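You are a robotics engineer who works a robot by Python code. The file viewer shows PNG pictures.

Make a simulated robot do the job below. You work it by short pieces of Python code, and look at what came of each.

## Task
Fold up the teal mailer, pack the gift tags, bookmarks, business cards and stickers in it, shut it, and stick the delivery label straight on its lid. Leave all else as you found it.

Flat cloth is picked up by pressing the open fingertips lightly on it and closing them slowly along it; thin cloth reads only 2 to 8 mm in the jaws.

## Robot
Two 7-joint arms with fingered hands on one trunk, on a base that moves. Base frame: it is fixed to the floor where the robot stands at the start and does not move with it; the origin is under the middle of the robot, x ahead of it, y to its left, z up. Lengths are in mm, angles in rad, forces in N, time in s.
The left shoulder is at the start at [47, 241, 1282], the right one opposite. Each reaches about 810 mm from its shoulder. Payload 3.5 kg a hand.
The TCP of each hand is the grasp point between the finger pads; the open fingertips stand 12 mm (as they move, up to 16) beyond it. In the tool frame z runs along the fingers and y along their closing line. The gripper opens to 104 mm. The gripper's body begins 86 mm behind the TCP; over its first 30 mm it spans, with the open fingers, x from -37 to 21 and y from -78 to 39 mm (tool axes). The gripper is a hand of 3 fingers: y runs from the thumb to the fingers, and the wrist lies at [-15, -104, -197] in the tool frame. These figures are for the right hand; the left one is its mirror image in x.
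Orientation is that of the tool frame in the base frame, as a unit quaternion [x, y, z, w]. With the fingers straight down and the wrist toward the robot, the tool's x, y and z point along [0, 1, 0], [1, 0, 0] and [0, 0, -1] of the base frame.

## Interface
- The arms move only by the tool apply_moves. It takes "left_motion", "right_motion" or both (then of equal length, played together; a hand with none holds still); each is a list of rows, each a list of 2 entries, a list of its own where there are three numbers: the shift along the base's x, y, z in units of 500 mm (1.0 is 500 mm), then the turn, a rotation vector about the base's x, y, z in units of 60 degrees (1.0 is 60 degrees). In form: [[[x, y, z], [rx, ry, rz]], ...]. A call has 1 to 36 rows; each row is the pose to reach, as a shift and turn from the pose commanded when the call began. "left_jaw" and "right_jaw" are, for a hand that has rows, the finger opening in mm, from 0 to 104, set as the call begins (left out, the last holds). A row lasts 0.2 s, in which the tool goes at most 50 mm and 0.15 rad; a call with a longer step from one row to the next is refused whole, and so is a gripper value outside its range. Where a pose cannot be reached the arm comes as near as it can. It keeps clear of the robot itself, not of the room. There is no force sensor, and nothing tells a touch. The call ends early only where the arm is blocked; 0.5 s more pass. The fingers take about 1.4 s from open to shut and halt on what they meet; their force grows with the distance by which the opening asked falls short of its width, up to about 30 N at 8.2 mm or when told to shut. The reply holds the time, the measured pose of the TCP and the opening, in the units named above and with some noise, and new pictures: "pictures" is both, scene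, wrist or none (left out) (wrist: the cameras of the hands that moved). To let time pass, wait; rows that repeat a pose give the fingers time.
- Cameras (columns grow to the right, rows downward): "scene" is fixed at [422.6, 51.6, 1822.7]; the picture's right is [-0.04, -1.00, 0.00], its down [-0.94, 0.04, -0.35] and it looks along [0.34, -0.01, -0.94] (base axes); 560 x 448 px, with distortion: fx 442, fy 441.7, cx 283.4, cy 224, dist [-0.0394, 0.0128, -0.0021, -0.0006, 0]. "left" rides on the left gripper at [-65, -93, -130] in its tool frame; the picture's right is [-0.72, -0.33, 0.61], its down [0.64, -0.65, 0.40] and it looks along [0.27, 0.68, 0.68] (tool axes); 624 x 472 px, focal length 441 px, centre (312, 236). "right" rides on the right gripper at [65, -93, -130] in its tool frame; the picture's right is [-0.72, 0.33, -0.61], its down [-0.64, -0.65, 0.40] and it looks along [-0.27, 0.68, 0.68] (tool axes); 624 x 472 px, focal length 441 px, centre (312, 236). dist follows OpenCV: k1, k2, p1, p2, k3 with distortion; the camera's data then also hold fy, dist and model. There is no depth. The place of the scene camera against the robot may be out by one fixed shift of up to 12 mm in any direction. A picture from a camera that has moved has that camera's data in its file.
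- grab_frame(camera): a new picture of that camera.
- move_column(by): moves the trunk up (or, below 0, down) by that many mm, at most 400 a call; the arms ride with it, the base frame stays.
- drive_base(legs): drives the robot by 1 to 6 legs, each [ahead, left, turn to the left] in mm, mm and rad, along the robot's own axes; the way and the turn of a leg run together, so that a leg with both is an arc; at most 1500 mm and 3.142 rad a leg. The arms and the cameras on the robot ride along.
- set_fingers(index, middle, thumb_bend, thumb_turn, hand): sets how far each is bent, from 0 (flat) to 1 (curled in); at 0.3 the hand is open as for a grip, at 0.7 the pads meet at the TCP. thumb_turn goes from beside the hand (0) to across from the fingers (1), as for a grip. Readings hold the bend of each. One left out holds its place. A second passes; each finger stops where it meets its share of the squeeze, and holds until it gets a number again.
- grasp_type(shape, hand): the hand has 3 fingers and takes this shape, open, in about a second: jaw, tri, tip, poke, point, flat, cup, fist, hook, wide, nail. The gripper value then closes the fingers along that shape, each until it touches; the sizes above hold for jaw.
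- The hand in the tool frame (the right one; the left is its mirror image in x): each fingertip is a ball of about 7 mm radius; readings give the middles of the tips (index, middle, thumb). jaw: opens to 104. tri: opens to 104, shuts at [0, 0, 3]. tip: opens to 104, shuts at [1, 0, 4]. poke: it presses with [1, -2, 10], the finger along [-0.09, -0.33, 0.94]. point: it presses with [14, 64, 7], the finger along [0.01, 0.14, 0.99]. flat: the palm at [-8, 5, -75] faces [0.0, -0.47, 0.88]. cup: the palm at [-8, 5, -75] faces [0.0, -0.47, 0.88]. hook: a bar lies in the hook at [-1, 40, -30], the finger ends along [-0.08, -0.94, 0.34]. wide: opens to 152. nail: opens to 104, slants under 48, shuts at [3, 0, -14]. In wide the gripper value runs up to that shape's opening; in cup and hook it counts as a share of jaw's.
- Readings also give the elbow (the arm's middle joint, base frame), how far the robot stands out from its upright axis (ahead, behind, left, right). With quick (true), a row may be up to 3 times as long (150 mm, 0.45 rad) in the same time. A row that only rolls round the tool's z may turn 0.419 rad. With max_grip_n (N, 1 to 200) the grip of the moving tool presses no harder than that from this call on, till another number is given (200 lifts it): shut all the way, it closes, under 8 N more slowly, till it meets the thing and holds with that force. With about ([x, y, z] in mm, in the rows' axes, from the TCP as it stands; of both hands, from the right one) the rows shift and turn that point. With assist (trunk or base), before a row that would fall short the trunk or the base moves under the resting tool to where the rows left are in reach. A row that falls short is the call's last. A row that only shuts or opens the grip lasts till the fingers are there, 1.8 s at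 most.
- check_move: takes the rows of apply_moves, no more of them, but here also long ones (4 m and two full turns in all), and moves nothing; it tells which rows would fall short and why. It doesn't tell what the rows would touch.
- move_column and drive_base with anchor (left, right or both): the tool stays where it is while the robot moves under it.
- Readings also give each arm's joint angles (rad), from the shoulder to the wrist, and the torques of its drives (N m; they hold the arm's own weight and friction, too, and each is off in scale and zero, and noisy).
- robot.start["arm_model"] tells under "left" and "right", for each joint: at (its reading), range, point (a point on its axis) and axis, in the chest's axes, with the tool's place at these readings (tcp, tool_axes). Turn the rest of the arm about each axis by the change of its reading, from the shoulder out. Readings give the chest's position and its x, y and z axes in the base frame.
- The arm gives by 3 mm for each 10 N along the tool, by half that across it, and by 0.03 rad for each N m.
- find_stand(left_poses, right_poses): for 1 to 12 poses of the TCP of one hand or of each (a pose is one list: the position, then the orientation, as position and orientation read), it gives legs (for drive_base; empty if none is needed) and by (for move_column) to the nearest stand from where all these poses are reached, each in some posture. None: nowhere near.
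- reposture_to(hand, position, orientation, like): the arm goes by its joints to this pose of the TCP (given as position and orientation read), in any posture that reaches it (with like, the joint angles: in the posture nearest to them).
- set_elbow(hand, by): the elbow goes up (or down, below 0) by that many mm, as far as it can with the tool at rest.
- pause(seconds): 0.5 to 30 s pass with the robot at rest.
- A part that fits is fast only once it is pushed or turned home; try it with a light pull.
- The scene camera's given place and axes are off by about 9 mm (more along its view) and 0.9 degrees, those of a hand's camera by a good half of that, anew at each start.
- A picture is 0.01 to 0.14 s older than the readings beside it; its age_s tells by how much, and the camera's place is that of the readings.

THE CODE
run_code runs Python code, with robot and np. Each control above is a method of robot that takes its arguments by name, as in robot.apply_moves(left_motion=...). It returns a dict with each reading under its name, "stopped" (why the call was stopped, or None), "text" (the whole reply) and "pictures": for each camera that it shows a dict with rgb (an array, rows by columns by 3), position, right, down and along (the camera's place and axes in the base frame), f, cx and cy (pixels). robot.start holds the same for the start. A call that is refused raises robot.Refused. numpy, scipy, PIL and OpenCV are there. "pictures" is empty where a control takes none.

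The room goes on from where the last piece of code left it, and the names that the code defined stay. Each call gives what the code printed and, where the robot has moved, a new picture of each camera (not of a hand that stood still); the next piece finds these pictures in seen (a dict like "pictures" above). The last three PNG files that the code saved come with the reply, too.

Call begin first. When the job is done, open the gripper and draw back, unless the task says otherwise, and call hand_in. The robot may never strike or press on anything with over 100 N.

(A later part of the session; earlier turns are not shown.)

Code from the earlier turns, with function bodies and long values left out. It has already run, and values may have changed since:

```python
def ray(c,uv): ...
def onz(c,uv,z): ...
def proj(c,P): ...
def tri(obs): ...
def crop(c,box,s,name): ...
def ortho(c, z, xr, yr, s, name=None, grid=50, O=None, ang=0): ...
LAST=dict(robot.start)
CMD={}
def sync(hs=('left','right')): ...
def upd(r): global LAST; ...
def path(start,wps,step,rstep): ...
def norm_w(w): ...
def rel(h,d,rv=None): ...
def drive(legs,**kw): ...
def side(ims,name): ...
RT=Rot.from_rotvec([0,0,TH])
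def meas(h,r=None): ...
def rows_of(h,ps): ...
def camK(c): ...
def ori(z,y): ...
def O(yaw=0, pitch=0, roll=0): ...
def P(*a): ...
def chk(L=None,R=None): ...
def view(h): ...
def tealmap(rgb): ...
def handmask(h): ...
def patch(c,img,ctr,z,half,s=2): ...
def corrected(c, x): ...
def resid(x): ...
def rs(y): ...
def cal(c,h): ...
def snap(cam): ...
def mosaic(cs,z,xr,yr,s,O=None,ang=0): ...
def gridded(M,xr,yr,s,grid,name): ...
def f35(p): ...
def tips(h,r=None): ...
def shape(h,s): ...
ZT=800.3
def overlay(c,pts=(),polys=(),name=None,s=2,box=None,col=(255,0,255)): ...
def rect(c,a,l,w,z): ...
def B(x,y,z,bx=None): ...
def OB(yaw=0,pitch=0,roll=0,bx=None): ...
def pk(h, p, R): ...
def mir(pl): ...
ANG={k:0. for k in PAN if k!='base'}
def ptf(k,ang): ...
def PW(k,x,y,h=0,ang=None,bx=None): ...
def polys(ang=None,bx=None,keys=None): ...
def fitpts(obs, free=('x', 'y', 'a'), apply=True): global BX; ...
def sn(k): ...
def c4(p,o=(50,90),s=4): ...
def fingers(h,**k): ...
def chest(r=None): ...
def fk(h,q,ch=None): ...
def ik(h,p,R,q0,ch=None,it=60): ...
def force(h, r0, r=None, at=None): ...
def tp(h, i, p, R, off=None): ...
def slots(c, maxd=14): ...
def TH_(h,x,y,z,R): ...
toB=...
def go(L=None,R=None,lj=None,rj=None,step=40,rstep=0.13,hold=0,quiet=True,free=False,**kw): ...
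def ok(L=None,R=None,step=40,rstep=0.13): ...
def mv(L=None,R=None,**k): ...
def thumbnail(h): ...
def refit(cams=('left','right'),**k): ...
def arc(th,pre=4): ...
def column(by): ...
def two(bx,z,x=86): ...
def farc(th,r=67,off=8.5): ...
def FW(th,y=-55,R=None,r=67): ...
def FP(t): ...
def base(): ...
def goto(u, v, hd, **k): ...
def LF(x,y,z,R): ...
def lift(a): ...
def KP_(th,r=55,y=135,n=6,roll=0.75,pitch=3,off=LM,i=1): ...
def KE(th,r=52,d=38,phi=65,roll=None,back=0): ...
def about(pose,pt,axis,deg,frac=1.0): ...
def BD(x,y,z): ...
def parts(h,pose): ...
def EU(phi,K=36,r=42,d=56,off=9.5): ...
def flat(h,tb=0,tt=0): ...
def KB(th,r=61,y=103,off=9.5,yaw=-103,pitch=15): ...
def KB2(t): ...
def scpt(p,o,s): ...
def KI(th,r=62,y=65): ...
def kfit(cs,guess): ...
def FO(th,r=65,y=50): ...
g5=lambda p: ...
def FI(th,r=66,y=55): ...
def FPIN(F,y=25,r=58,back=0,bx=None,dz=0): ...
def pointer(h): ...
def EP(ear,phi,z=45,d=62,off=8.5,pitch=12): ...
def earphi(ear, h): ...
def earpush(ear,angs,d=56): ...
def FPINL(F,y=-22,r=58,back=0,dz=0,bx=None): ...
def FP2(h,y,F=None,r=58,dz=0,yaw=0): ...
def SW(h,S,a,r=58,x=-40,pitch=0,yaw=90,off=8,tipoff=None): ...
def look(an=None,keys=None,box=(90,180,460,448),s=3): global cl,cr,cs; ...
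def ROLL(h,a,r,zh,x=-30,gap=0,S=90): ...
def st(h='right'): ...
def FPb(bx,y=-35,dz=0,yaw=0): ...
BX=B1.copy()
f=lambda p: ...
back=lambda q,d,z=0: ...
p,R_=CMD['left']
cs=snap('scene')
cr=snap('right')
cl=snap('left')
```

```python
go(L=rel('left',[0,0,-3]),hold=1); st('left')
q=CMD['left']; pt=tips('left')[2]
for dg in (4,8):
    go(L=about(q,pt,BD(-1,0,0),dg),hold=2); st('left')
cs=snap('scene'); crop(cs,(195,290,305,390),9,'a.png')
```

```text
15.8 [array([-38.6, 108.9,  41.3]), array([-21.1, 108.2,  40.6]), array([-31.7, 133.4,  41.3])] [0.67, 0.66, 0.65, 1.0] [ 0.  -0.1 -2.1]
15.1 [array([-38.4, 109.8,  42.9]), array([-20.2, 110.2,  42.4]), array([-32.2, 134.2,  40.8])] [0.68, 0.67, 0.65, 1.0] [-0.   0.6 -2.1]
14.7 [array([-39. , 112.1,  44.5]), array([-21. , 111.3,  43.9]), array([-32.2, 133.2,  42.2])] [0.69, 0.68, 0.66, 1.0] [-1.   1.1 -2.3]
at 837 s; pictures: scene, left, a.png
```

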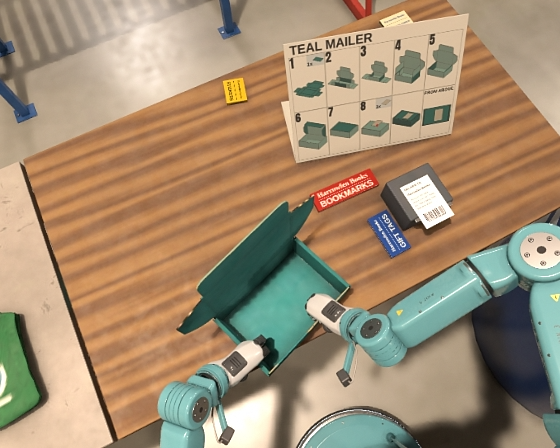

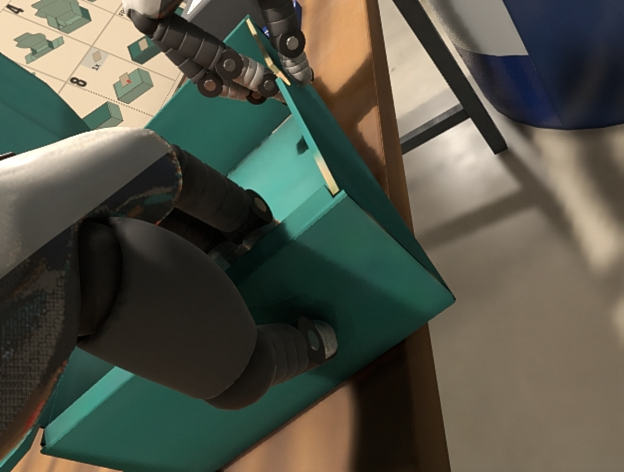

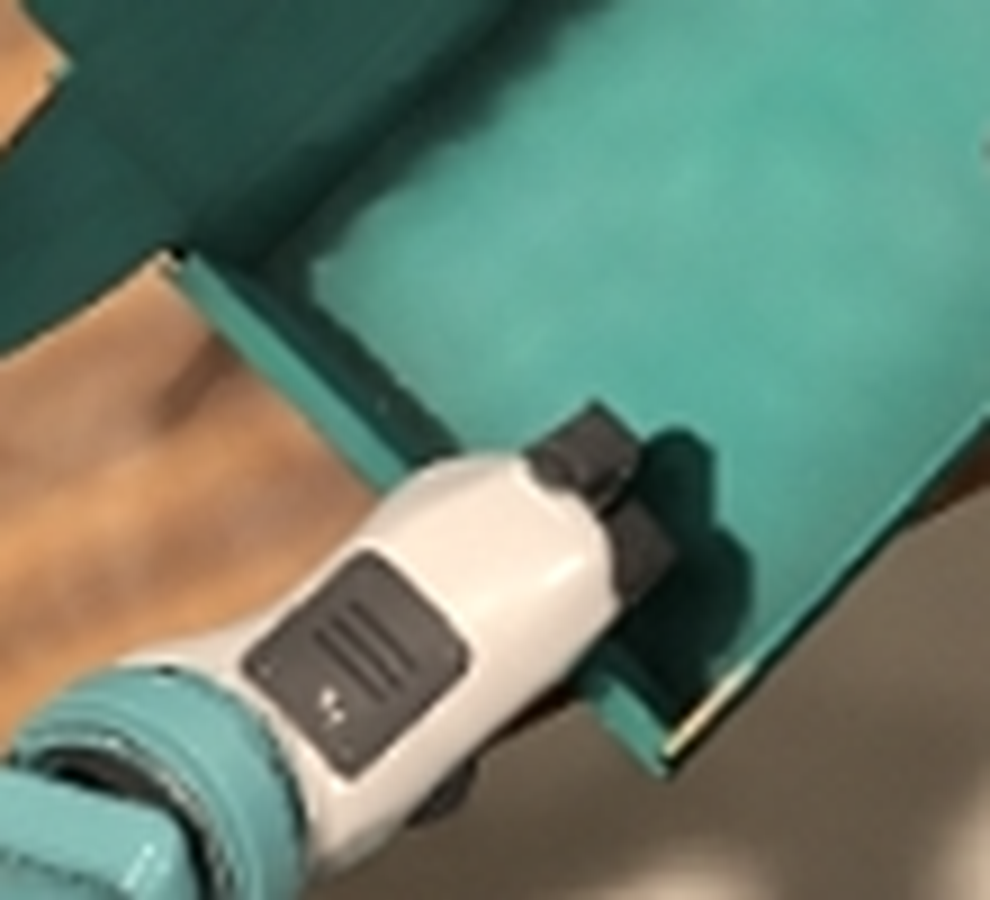

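```python
go(lj=4,hold=3); st('left')
go(lj=0,hold=5); st('left')
upd(robot.pause(seconds=1)); st('left')
cs=snap('scene'); crop(cs,(195,290,305,390),9,'a.png')
```

```text
11.5 [array([-39.2, 114.7,  43.8]), array([-23.3, 113.6,  43.8]), array([-33. , 131.7,  41.7])] [0.7, 0.69, 0.67, 1.0] [-1.2  1.1 -2.3]
11.4 [array([-39.3, 114.7,  43.8]), array([-23.4, 113.6,  43.8]), array([-33. , 131.6,  41.7])] [0.7, 0.69, 0.67, 1.0] [-1.2  1.  -2.3]
10.4 [array([-37.8, 114.1,  42.8]), array([-23.3, 113.6,  43.8]), array([-33. , 131.7,  41.7])] [0.7, 0.69, 0.67, 1.0] [-1.2  1.1 -2.3]
at 841 s; pictures: scene, left, a.png
```

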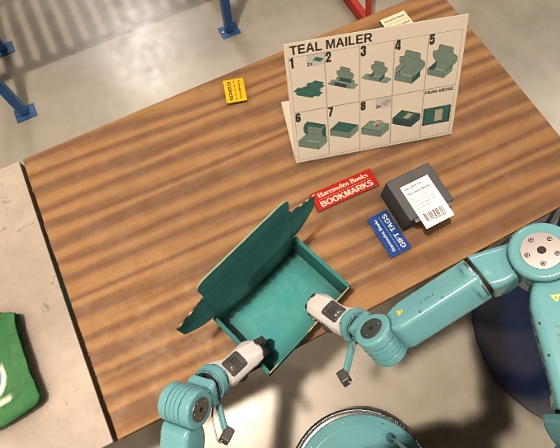

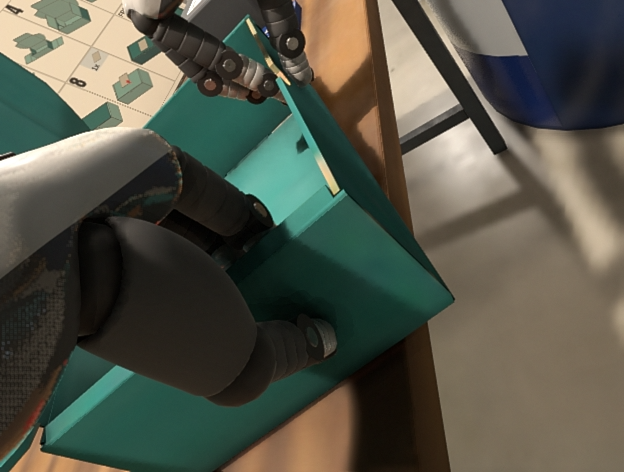

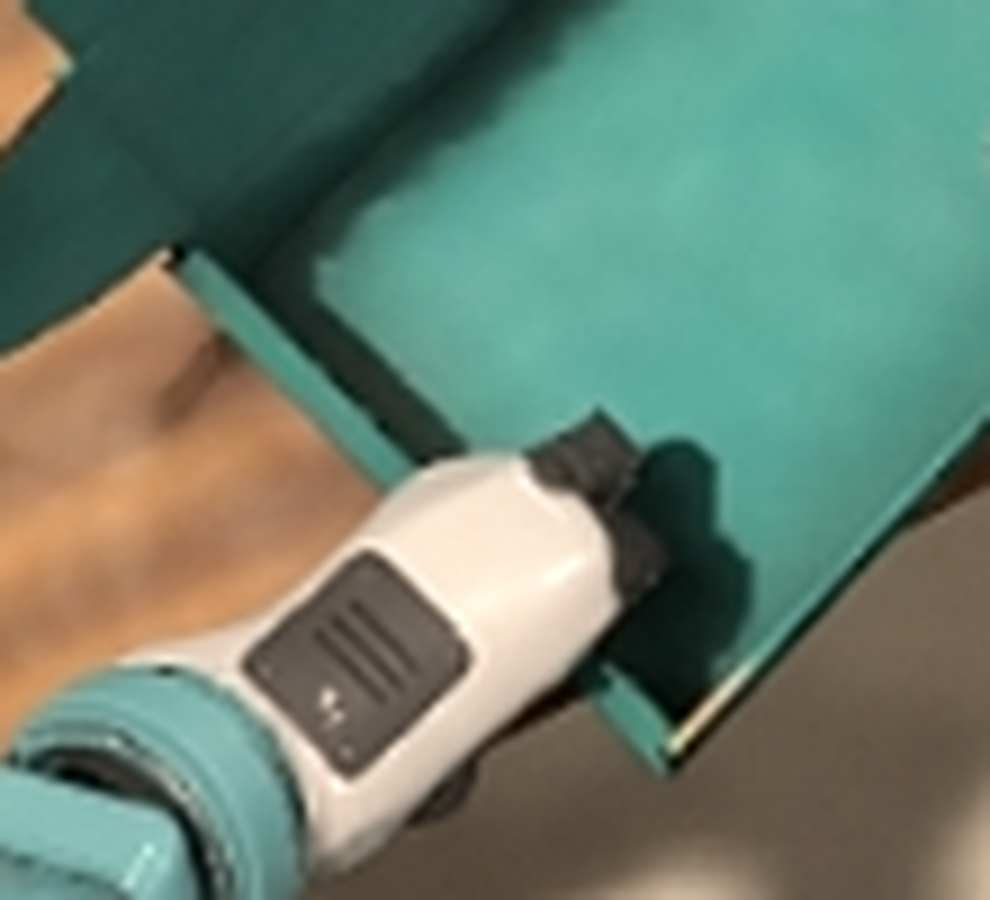

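```python
q2=about(q,pt,BD(-1,0,0),-1)
go(L=(q2[0]+P(0,0,-3),q2[1]),hold=2); st('left')
go(L=rel('left',[0,0,-2]),hold=2); st('left')
go(L=rel('left',[0,0,2]),hold=1)
go(lj=22,hold=3); go(lj=36,hold=3)
go(L=rel('left',[0,0,70]),step=20)
go(R=rel('right',[0,0,3]),hold=1); go(rj=30,hold=3)
go(R=rel('right',[0,0,55]),step=20)
cs=snap('scene'); cr=snap('right'); cl=snap('left')
crop(cs,(170,190,360,390),5,'a.png'); crop(cr,(0,0,312,236),4,'r.png')
```

```text
9.9 [array([-38.9, 114.3,  40.5]), array([-23.4, 113.3,  41. ]), array([-34.2, 132.1,  41.5])] [0.7, 0.7, 0.67, 1.0] [-1.7  0.8  1.3]
10.4 [array([-39.1, 113.3,  39.6]), array([-20.6, 112. ,  39.3]), array([-32.1, 130.6,  38.8])] [0.7, 0.7, 0.67, 1.0] [1.3 0.5 1.5]
at 852 s; pictures: scene, right, left, a.png, r.png
```

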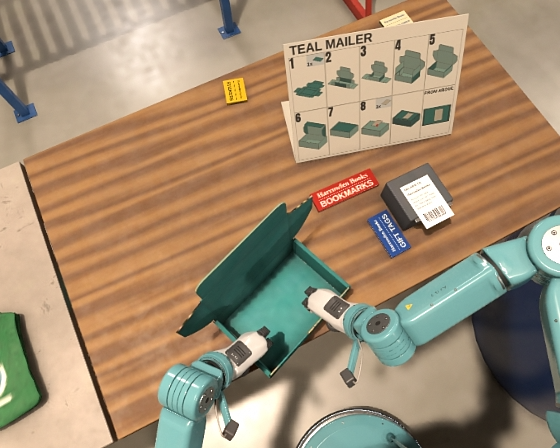

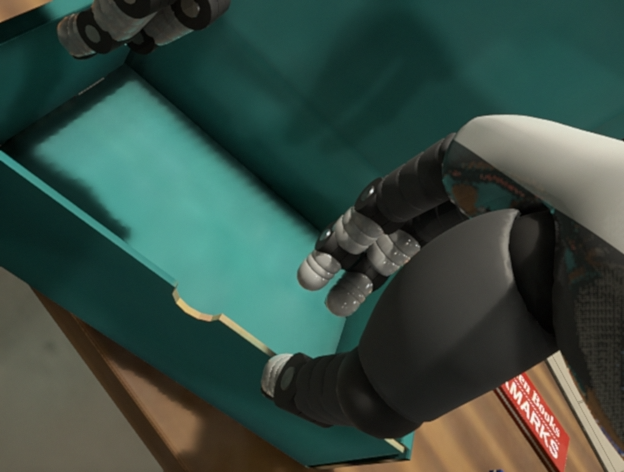

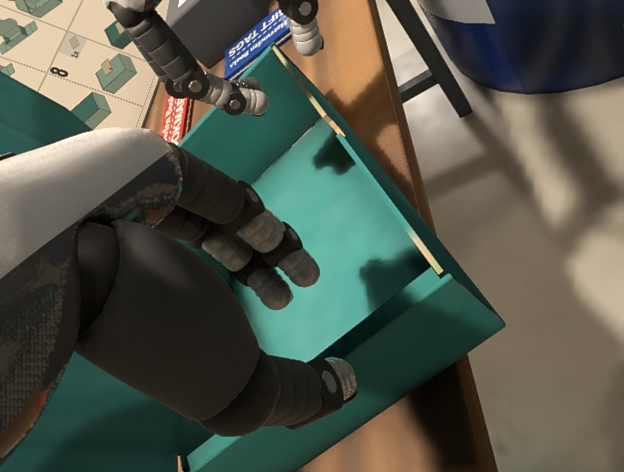

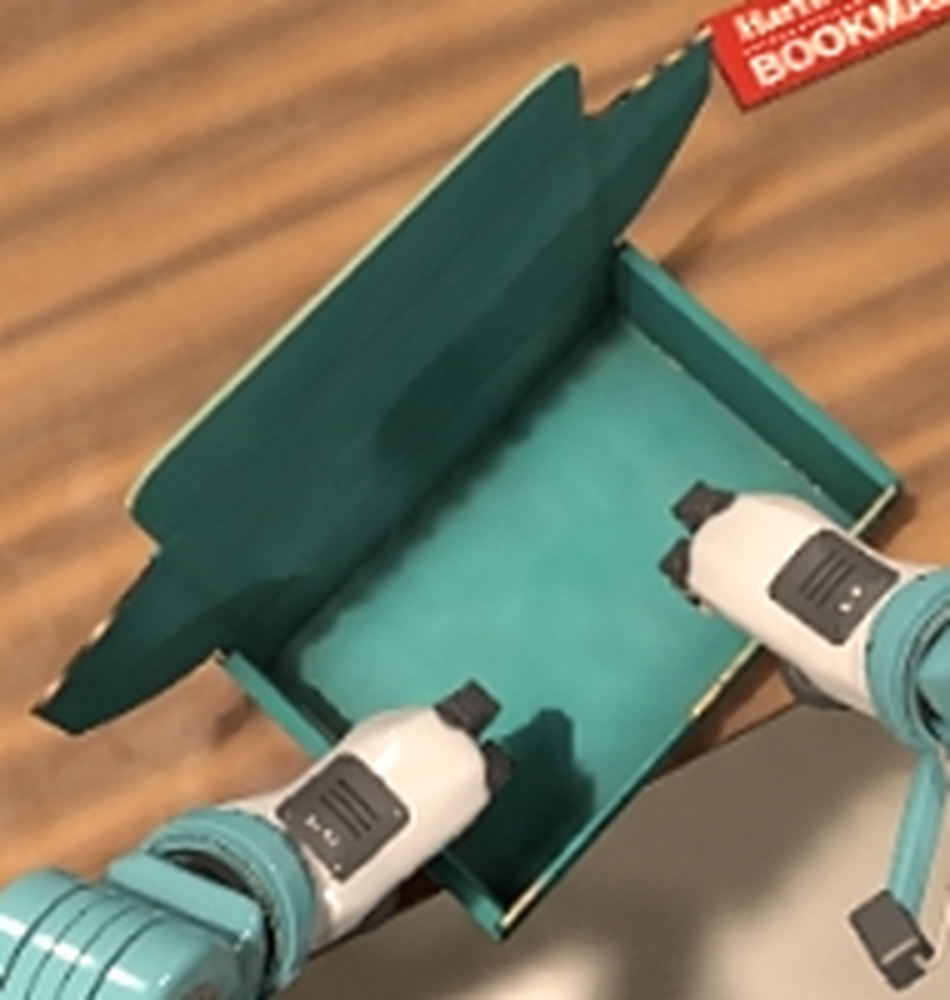

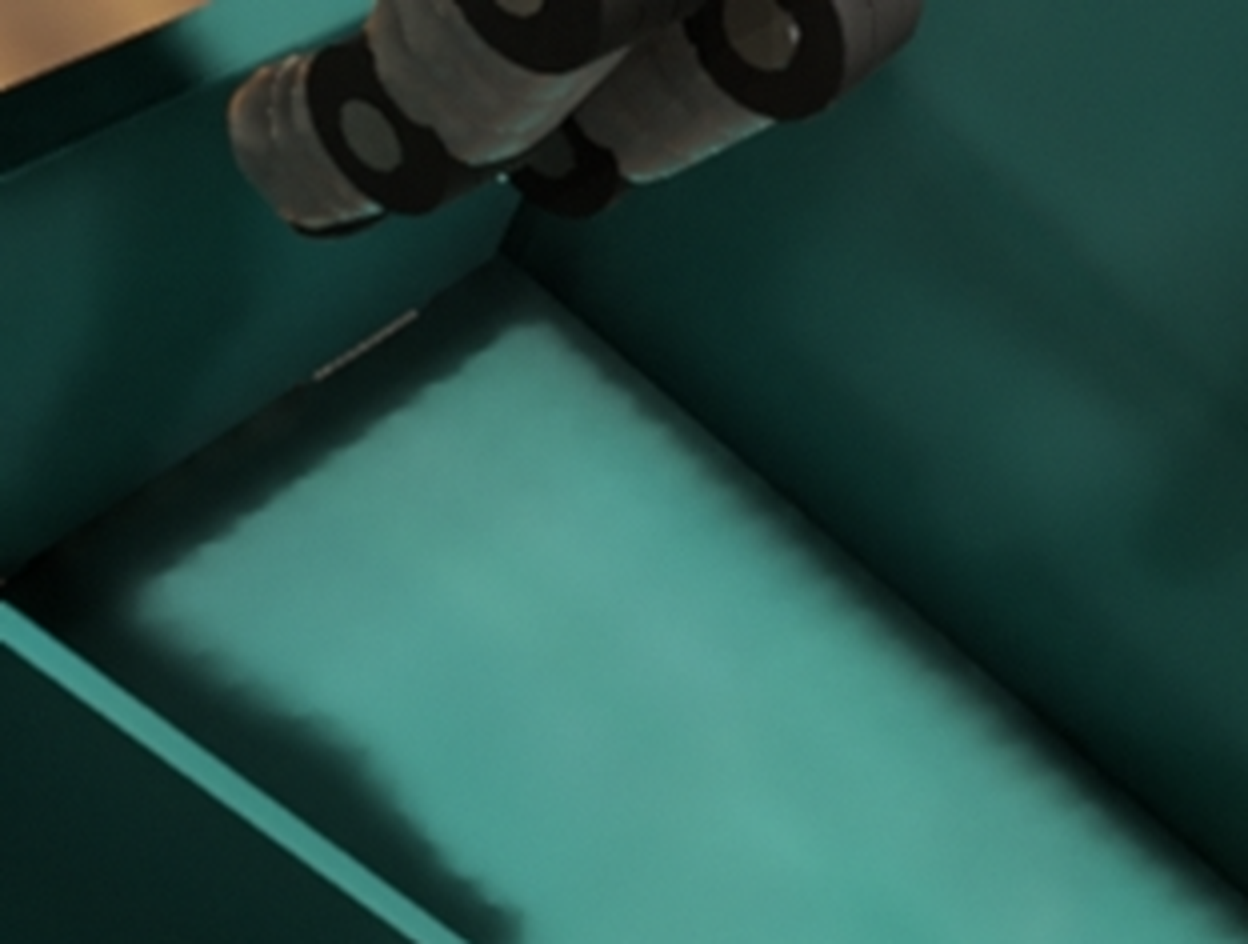

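```python
ANG.update(Sl=88,Pl=90,Il=90,Fel=90,Kel=90)
mv(L=(P(430,130,ZT+200),O(-30,10)),step=30)
cs=snap('scene'); overlay(cs,polys=polys(),name='s.png',s=3,box=(90,180,460,448))
am=robot.start['arm_model']['right']
print(am)
def stand(h,poses):
    r=robot.find_stand(**{h+'_poses':[list(map(float,RT.apply(p)))+list(map(float,(RT*R).as_quat())) for p,R in poses]})
    return r
for yaw in (0,30):
  for h in ('right','left'):
    try: print(h,yaw,stand(h,[(P(1165,-350,812),O(yaw,0)),(P(1165,-350,880),O(yaw,0))])['text'])
    except Exception as e: print(e)
```

```text
{'at': [0.3749, 0.21782, -0.16563, 2.17782, 0.14923, -1.79559, 0.26494], 'range': [[-1.15192, 2.96706], [-0.40143, 2.56563], [-2.56563, 2.56563], [0.03491, 2.51327], [-2.86234, 2.86234], [-2.00713, 2.00713], [-3.00197, 3.00197]], 'point': [[20.0, -173.5, 0.0], [20.0, -240.5, 0.0], [52.3, -260.1, -82.2], [154.6, -301.0, -264.6], [228.2, -280.7, -210.5], [334.3, -232.4, -61.4], [370.6, -232.4, -102.8]], 'axis': [[0.0, -1.0, 0.0], [-0.9306, 0.0, -0.3661], [0.3575, -0.216, -0.9086], [0.0755, -0.963, 0.2587], [0.5607, 0.2555, 0.7876], [0.1973, -0.965, 0.1726], [0.659, 0.0002, -0.7521]], 'slides': [False, False, False, False, False, False, False], 'tcp': [453.0, -217.3, -250.4], 'tool_axes': [[-0.0004, 1.0, -0.0001], [0.9973, 0.0004, 0.0737], [0.0737, -0.0001, -0.9973]]}
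right 0 legs: [[300.0, -225.0, 0.0], [0.0, 0.0, 1.047]]
by: 0.0
left 0 legs: [[300.0, -300.0, 0.0], [0.0, 0.0, -1.047]]
by: 0.0
right 30 legs: [[300.0, -300.0, 0.0], [0.0, 0.0, 1.047]]
by: 0.0
left 30 legs: [[300.0, -375.0, 0.0], [0.0, 0.0, -1.047]]
by: 0.0
at 854 s; pictures: scene, left, s.png
```

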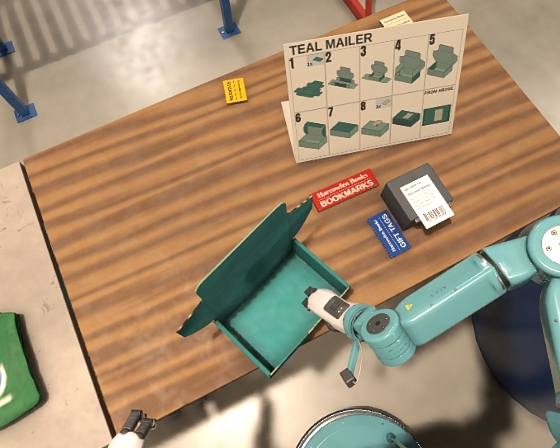

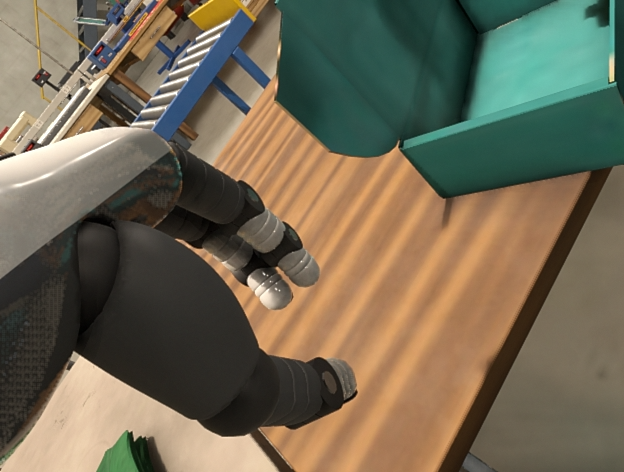

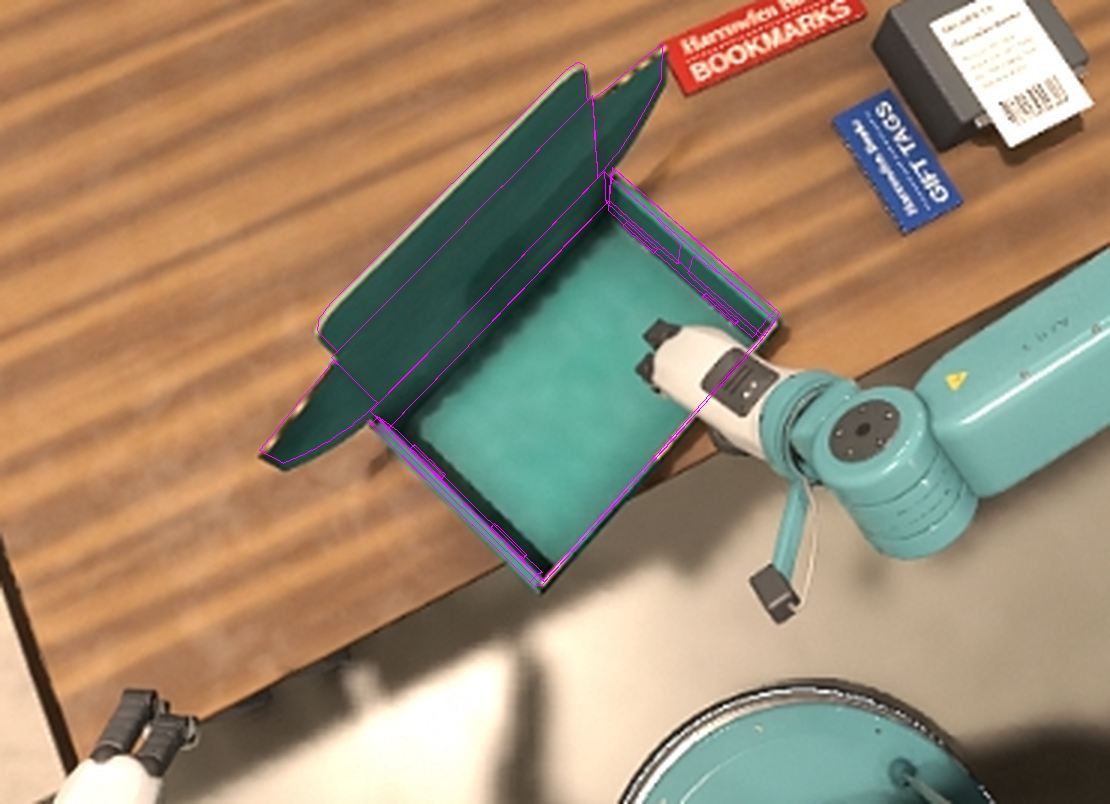

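```python
BX[:2]+=BD(-1.5,0,0)[:2]
mv(R=FP2('right',-35,yaw=-1),step=15)
go(rj=0,hold=6); st()
B0=BX.copy(); B1=np.array([600,-150,-1.])
W=[FPb(B0+(B1-B0)*t,dz=0.5) for t in np.linspace(0.1,1,10)]
print(ok(R=W))
go(R=W,step=8,rstep=0.04,hold=2)
BX=B1.copy()
go(rj=30,hold=4)
go(R=rel('right',[0,0,70]),step=20)
mv(R=(P(590,-450,ZT+150),O(60,0)),rj=104,step=30)
look()
```

```text
0.0 [array([-82.7, -28.7,  55.7]), array([-81.2, -43.6,  55.9]), array([-93.7, -34.6,  57.3])] [0.7, 0.71, 0.68, 1.0] [-1.4 -0.5  0.1]
True
at 868 s; pictures: scene, right, r.png, s.png
```

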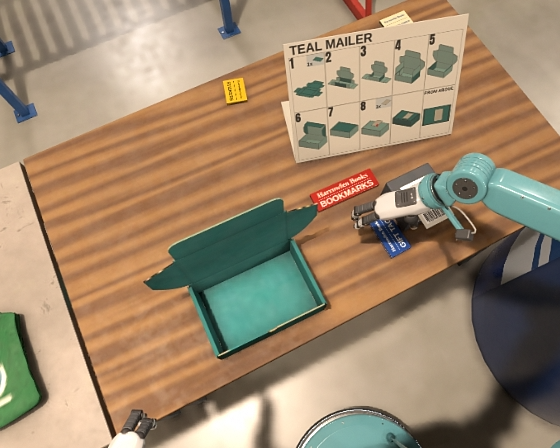

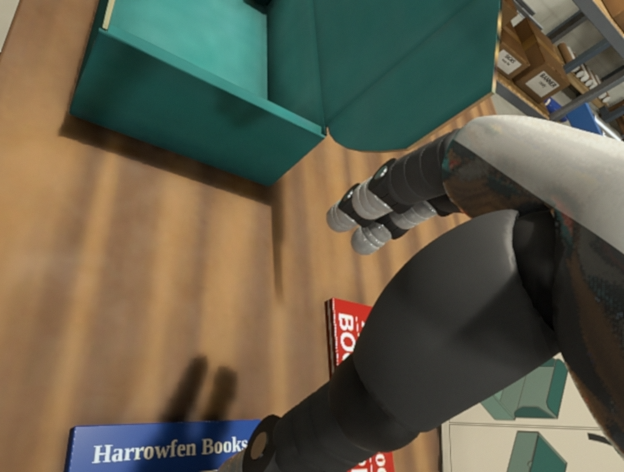

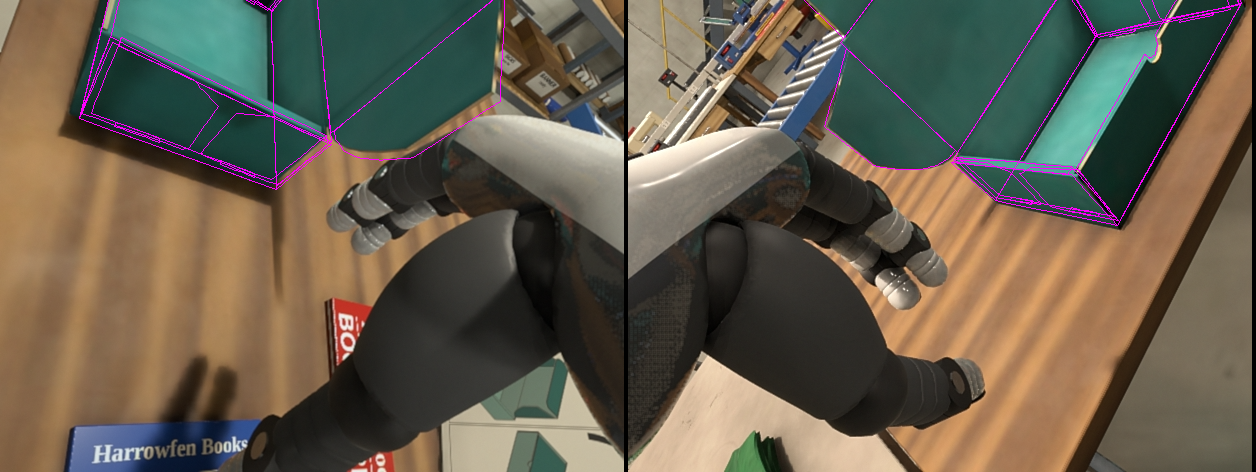

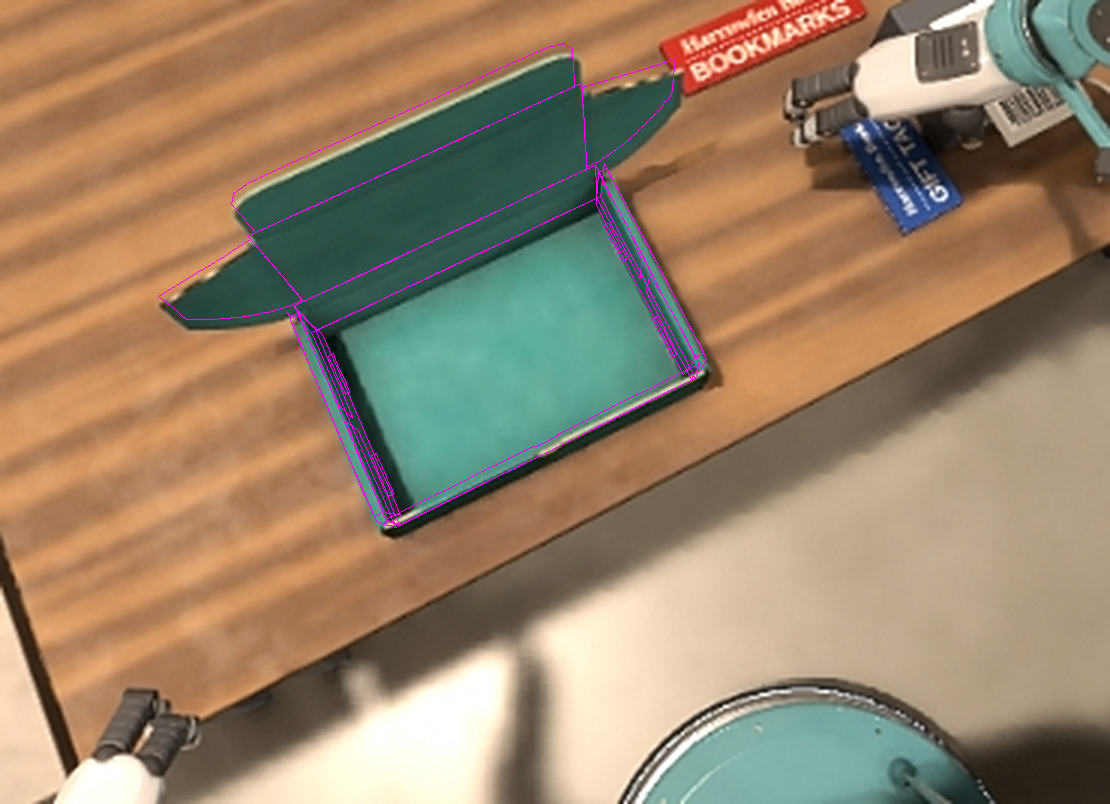

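```python
f=lambda p:scpt(p,(90,180),3)
fitpts([(cr,(71,116),'base',-82,-127),(cr,(269,185),'base',82,-127),(cl,(495,229),'base',-83,127),(cl,(367,205),'base',82,127),(cs,f((389,527)),'F',-160,122.5),(cs,f((704,372)),'F',-160,-122.5)])
mv(R=(P(500,-560,ZT+170),O(20,0)),step=30)
cs=snap('scene'); cr=snap('right'); c1=cr
crop(cr,(0,0,624,472),2,'r.png')
ortho(cs,ZT+12,(500,850),(-700,-330),3,'s.png')
```

```text
{'x': np.float64(594.1), 'y': np.float64(-147.8), 'a': np.float64(-0.7)} res [1.5 1.9 0.3 2.3 1.1 0.9]
at 873 s; pictures: scene, right, r.png, s.png
```

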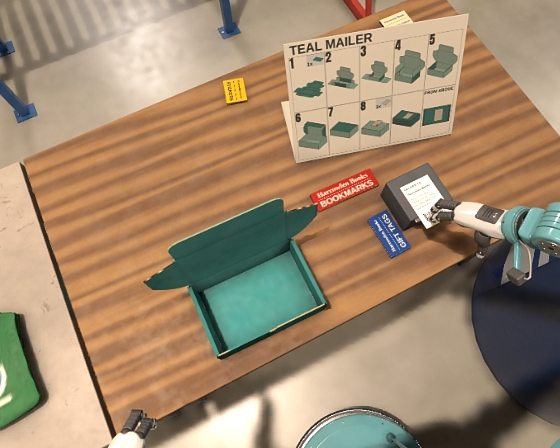

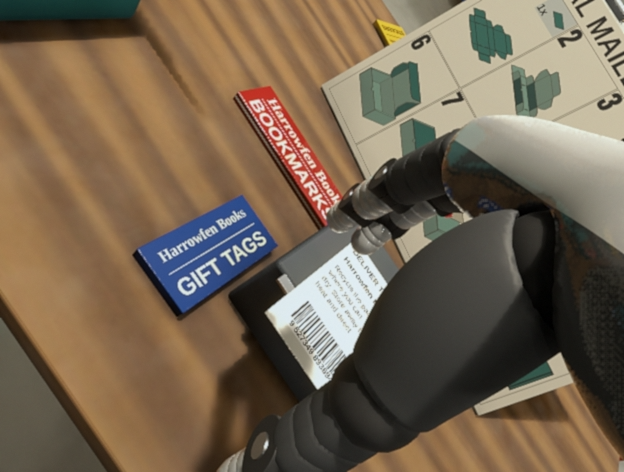

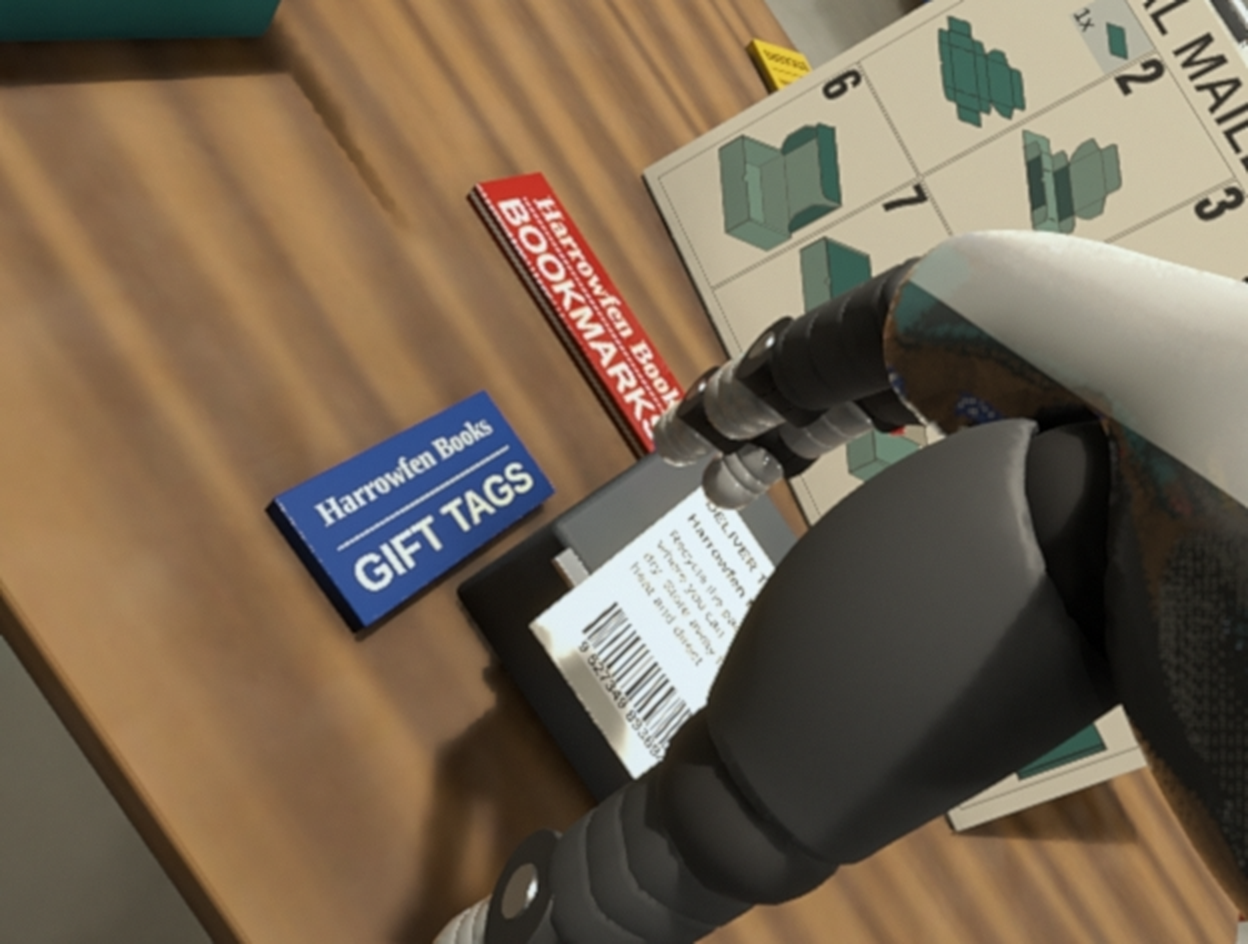

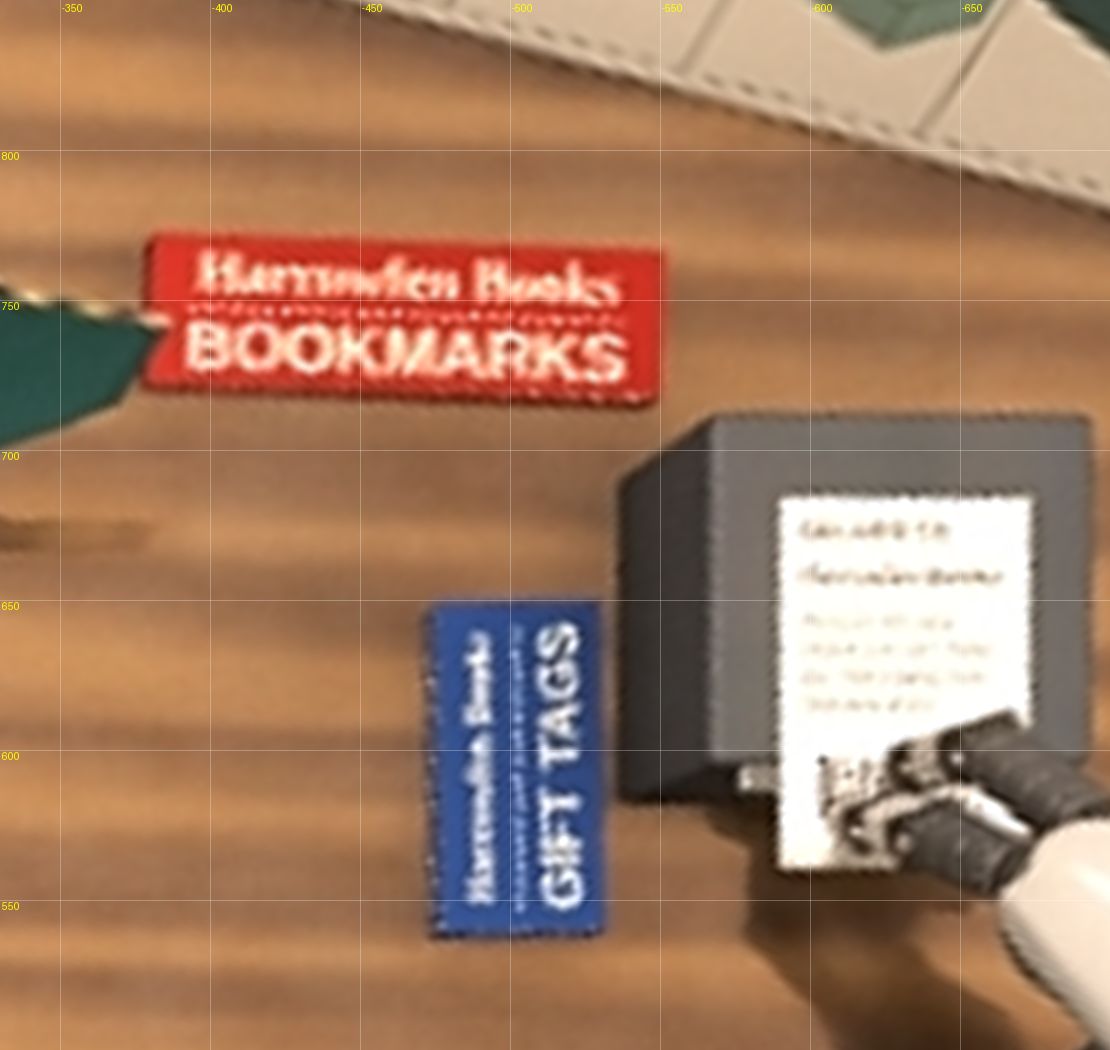

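```python
g=lambda p:scpt(p,(0,0),2)
def sco(u,v,z=ZT+12): return proj(cs,P(u,v,z))[0]
o=lambda px,py:(850-py/3,-330-px/3)
for nm,pr,ps in [('gt near-left',(277,500),(432,932)),('gt near-right',(365,625),(604,931)),('gt far-left',(485,391),(430,605)),('gt far-right',(554,490),(598,602)),('bm near-left',(476,187),(146,384)),('bm far-left',(541,173),(150,234))]:
    X,e=tri([(c1,g(pr)),(cs,sco(*o(*ps)))]); print(nm,X.round(1),e,'on z12',onz(c1,g(pr),ZT+12).round(1))
print(onz(c1,g((265,509)),ZT),onz(c1,g((356,634)),ZT),onz(c1,g((468,195)),ZT),'printer',onz(c1,g((458,592)),ZT))
shape('right','wide'); upd(robot.pause(seconds=1.5)); print(LAST['right_fingertips'],LAST['right_grip_width'])
for w in (132,120,110):
    go(rj=w,hold=3); print(w,LAST['right_fingertips'],LAST['right_grip_width'])
go(rj=134,hold=3); print(LAST['right_fingertips'])
```

```text
gt near-left [ 540.3 -474.7  812.9] [1.3, 1.3] on z12 [ 541.8 -475.2  812.3]
gt near-right [ 538.6 -528.5  819.3] [0.1, 0.1] on z12 [ 542.3 -528.4  812.3]
gt far-left [ 648.1 -473.   814.9] [0.6, 0.6] on z12 [ 650.9 -472.8  812.3]
gt far-right [ 647.5 -526.4  817.6] [0.9, 0.9] on z12 [ 651.6 -525.6  812.3]
bm near-left [ 722.3 -379.   812.3] [0.4, 0.4] on z12 [ 722.8 -379.2  812.3]
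bm far-left [ 772.  -380.1  813. ] [0.3, 0.3] on z12 [ 773.3 -379.9  812.3]
[ 542.37 -473.91  800.3 ] [ 543.82 -529.18  800.3 ] [ 727.98 -376.13  800.3 ] printer [ 589.19 -538.09  800.3 ]
[[6.6, 82.6, -14.0], [-12.0, 82.9, -12.7], [0.0, -83.3, -15.6]] 151.5
132 [[6.0, 73.3, -6.4], [-10.7, 73.0, -4.1], [0.0, -73.8, -6.6]] 131.5
120 [[6.0, 67.3, -2.1], [-10.7, 67.4, -0.1], [0.5, -68.0, -3.1]] 118.7
110 [[5.9, 60.3, 1.2], [-12.2, 61.8, 2.4], [-0.1, -62.1, 0.6]] 110.1
[[6.0, 73.1, -6.9], [-11.2, 74.8, -5.7], [-1.9, -73.7, -7.1]]
at 884 s; pictures: scene, right
```

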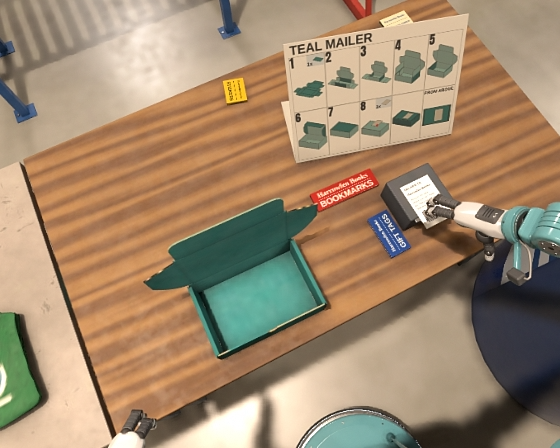

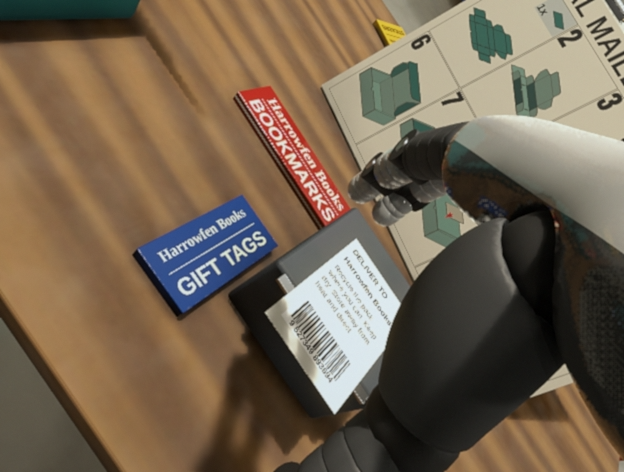

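```python
G=P(595.5,-496,811)
mv(R=[(G+P(-20,10,140),O(0,0)),(G+P(0,0,60),O(0,0))],step=30)
mv(R=(G+P(0,0,12),O(0,0)),step=10)
cr=snap('right'); overlay(cr,polys=[rect((595.5,-501),0,109,54,ZT+15)],name='a.png',s=1.5)
go(R=(G,O(0,0)),step=5,hold=1)
go(rj=90,max_grip_n=10,hold=6); print(LAST['right_grip_width'],[t.round(0) for t in tips('right')])
go(R=rel('right',[0,4,25]),step=6,hold=1); print(LAST['right_grip_width'])
```

```text
106.2 [array([ 653., -488.,  810.]), array([ 653., -505.,  809.]), array([ 532., -493.,  812.])]
99.0
at 894 s; pictures: scene, right, a.png
```

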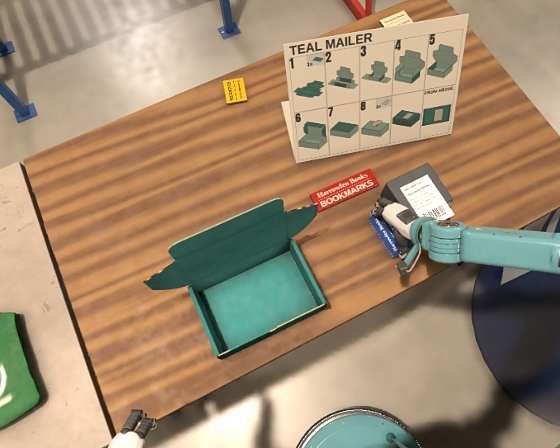

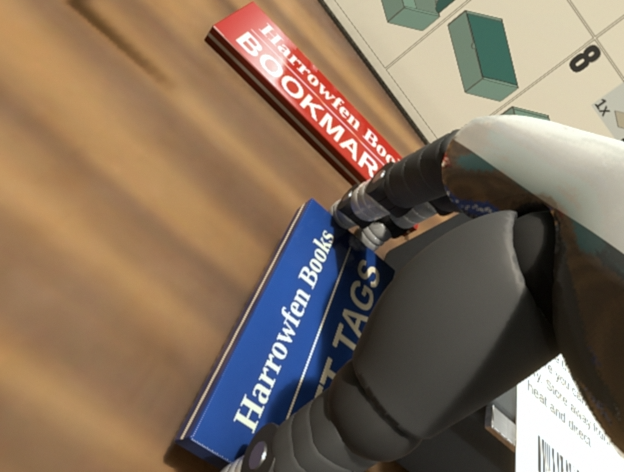

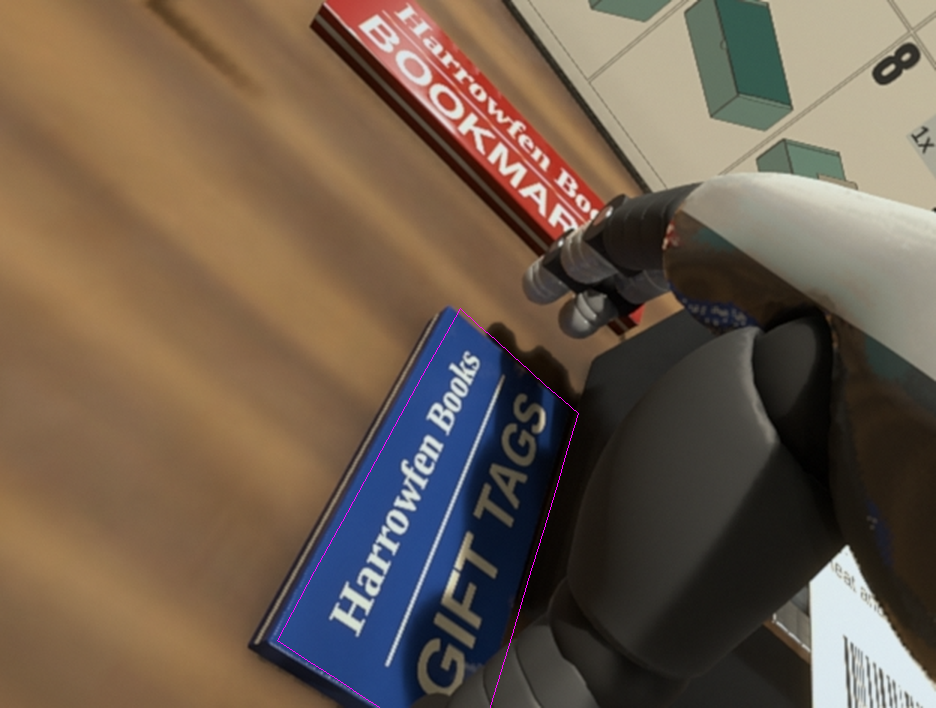

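```python
print([t.round(1) for t in tips('right')],LAST['right_fingertips'],LAST['right_grip_width'],meas('right')[0])
cr=snap('right'); cs=snap('scene'); cl=snap('left')
overlay(cr,polys=[rect((593,-496),0,109,54,ZT+40),rect((593,-496),0,109,54,ZT+25)],name='a.png',s=2)
crop(cs,(350,180,440,280),9,'s.png')
```

```text
[array([ 654.2, -484.2,  833.7]), array([ 654.8, -500.5,  831.8]), array([ 533.3, -489.1,  835.6])] [[5.7, 58.8, 2.1], [-10.6, 59.4, 4.0], [0.8, -62.1, 0.4]] 99.0 [ 595.37 -489.9   835.9 ]
at 894 s; pictures: a.png, s.png
```

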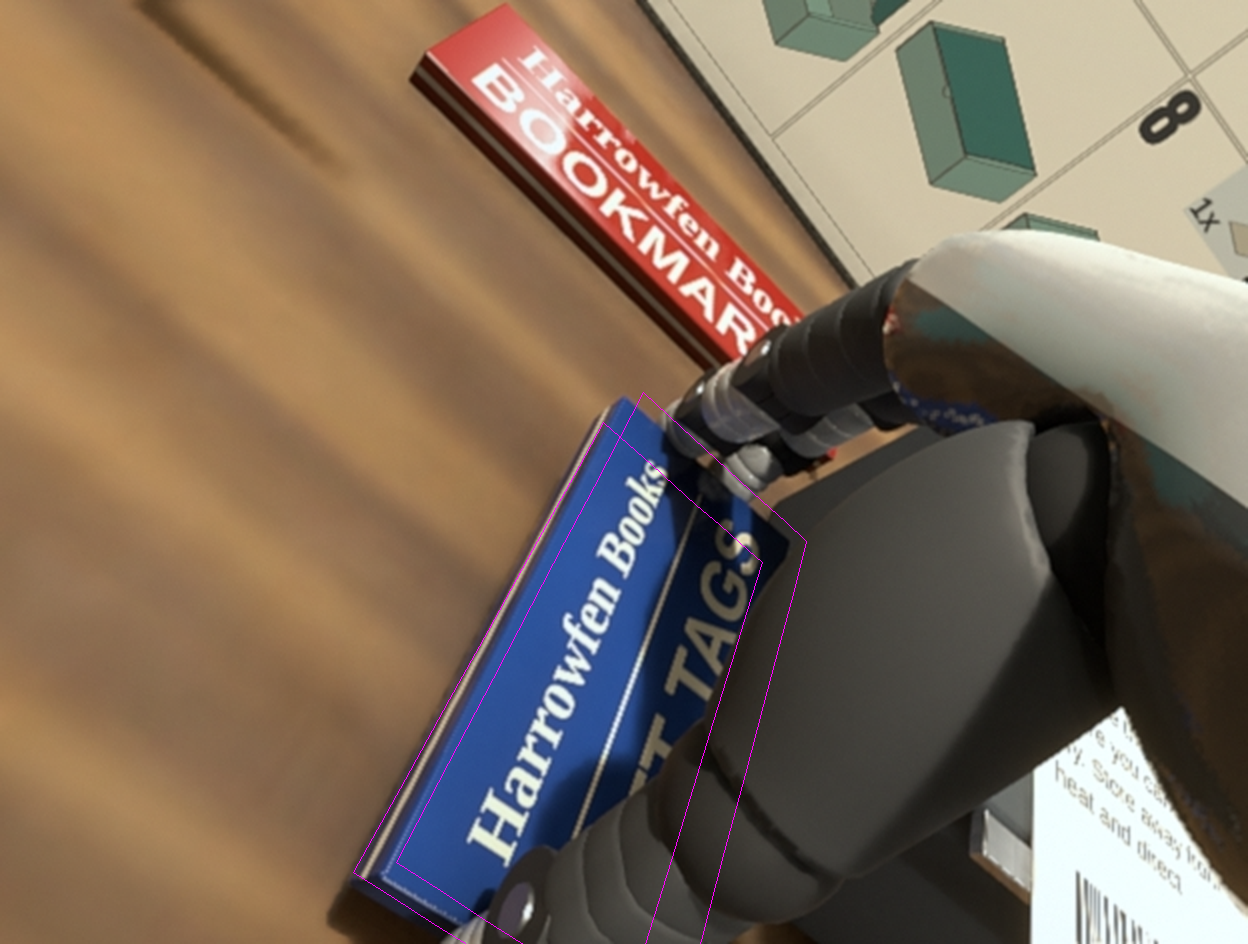

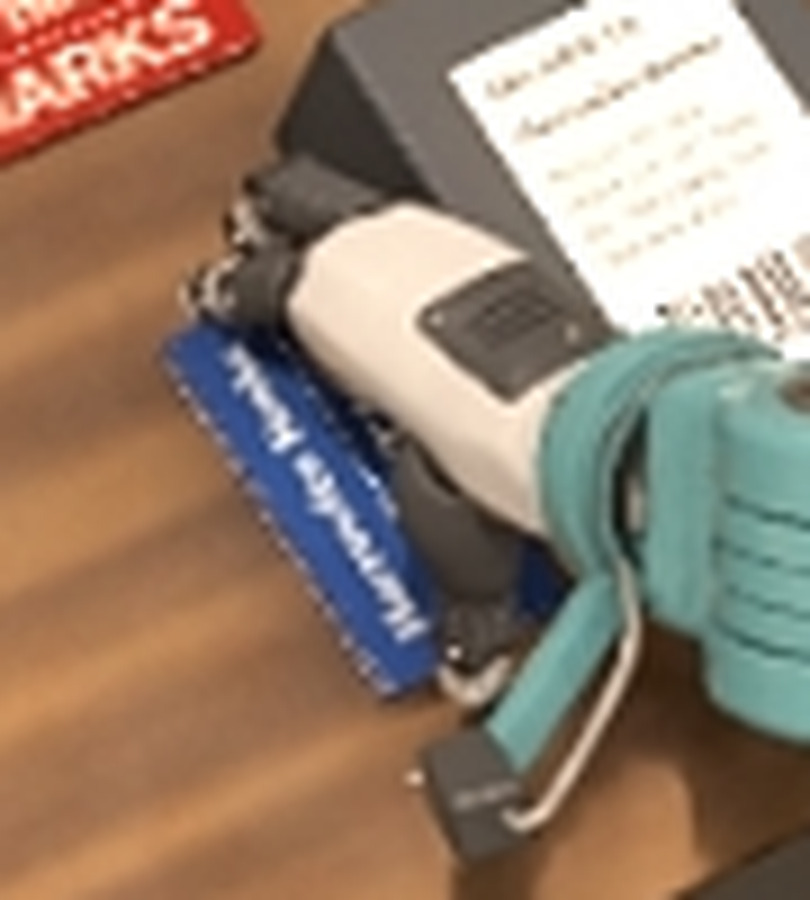

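```python
w=[(P(585,-470,ZT+70),O(0,0)),(P(570,-420,ZT+130),O(10,0)),(B(-20,-150,135),OB(70,0)),(B(0,0,130),OB(90,0))]
print(ok(R=w+[(B(0,0,13),OB(90,0))]))
go(R=w,step=18,rstep=0.08,hold=1); print(LAST['right_grip_width'],LAST['right_elbow'])
look()
```

```text
True
103.9 [567.4, -235.6, 1166.0]
at 900 s; pictures: scene, right, r.png, s.png
```

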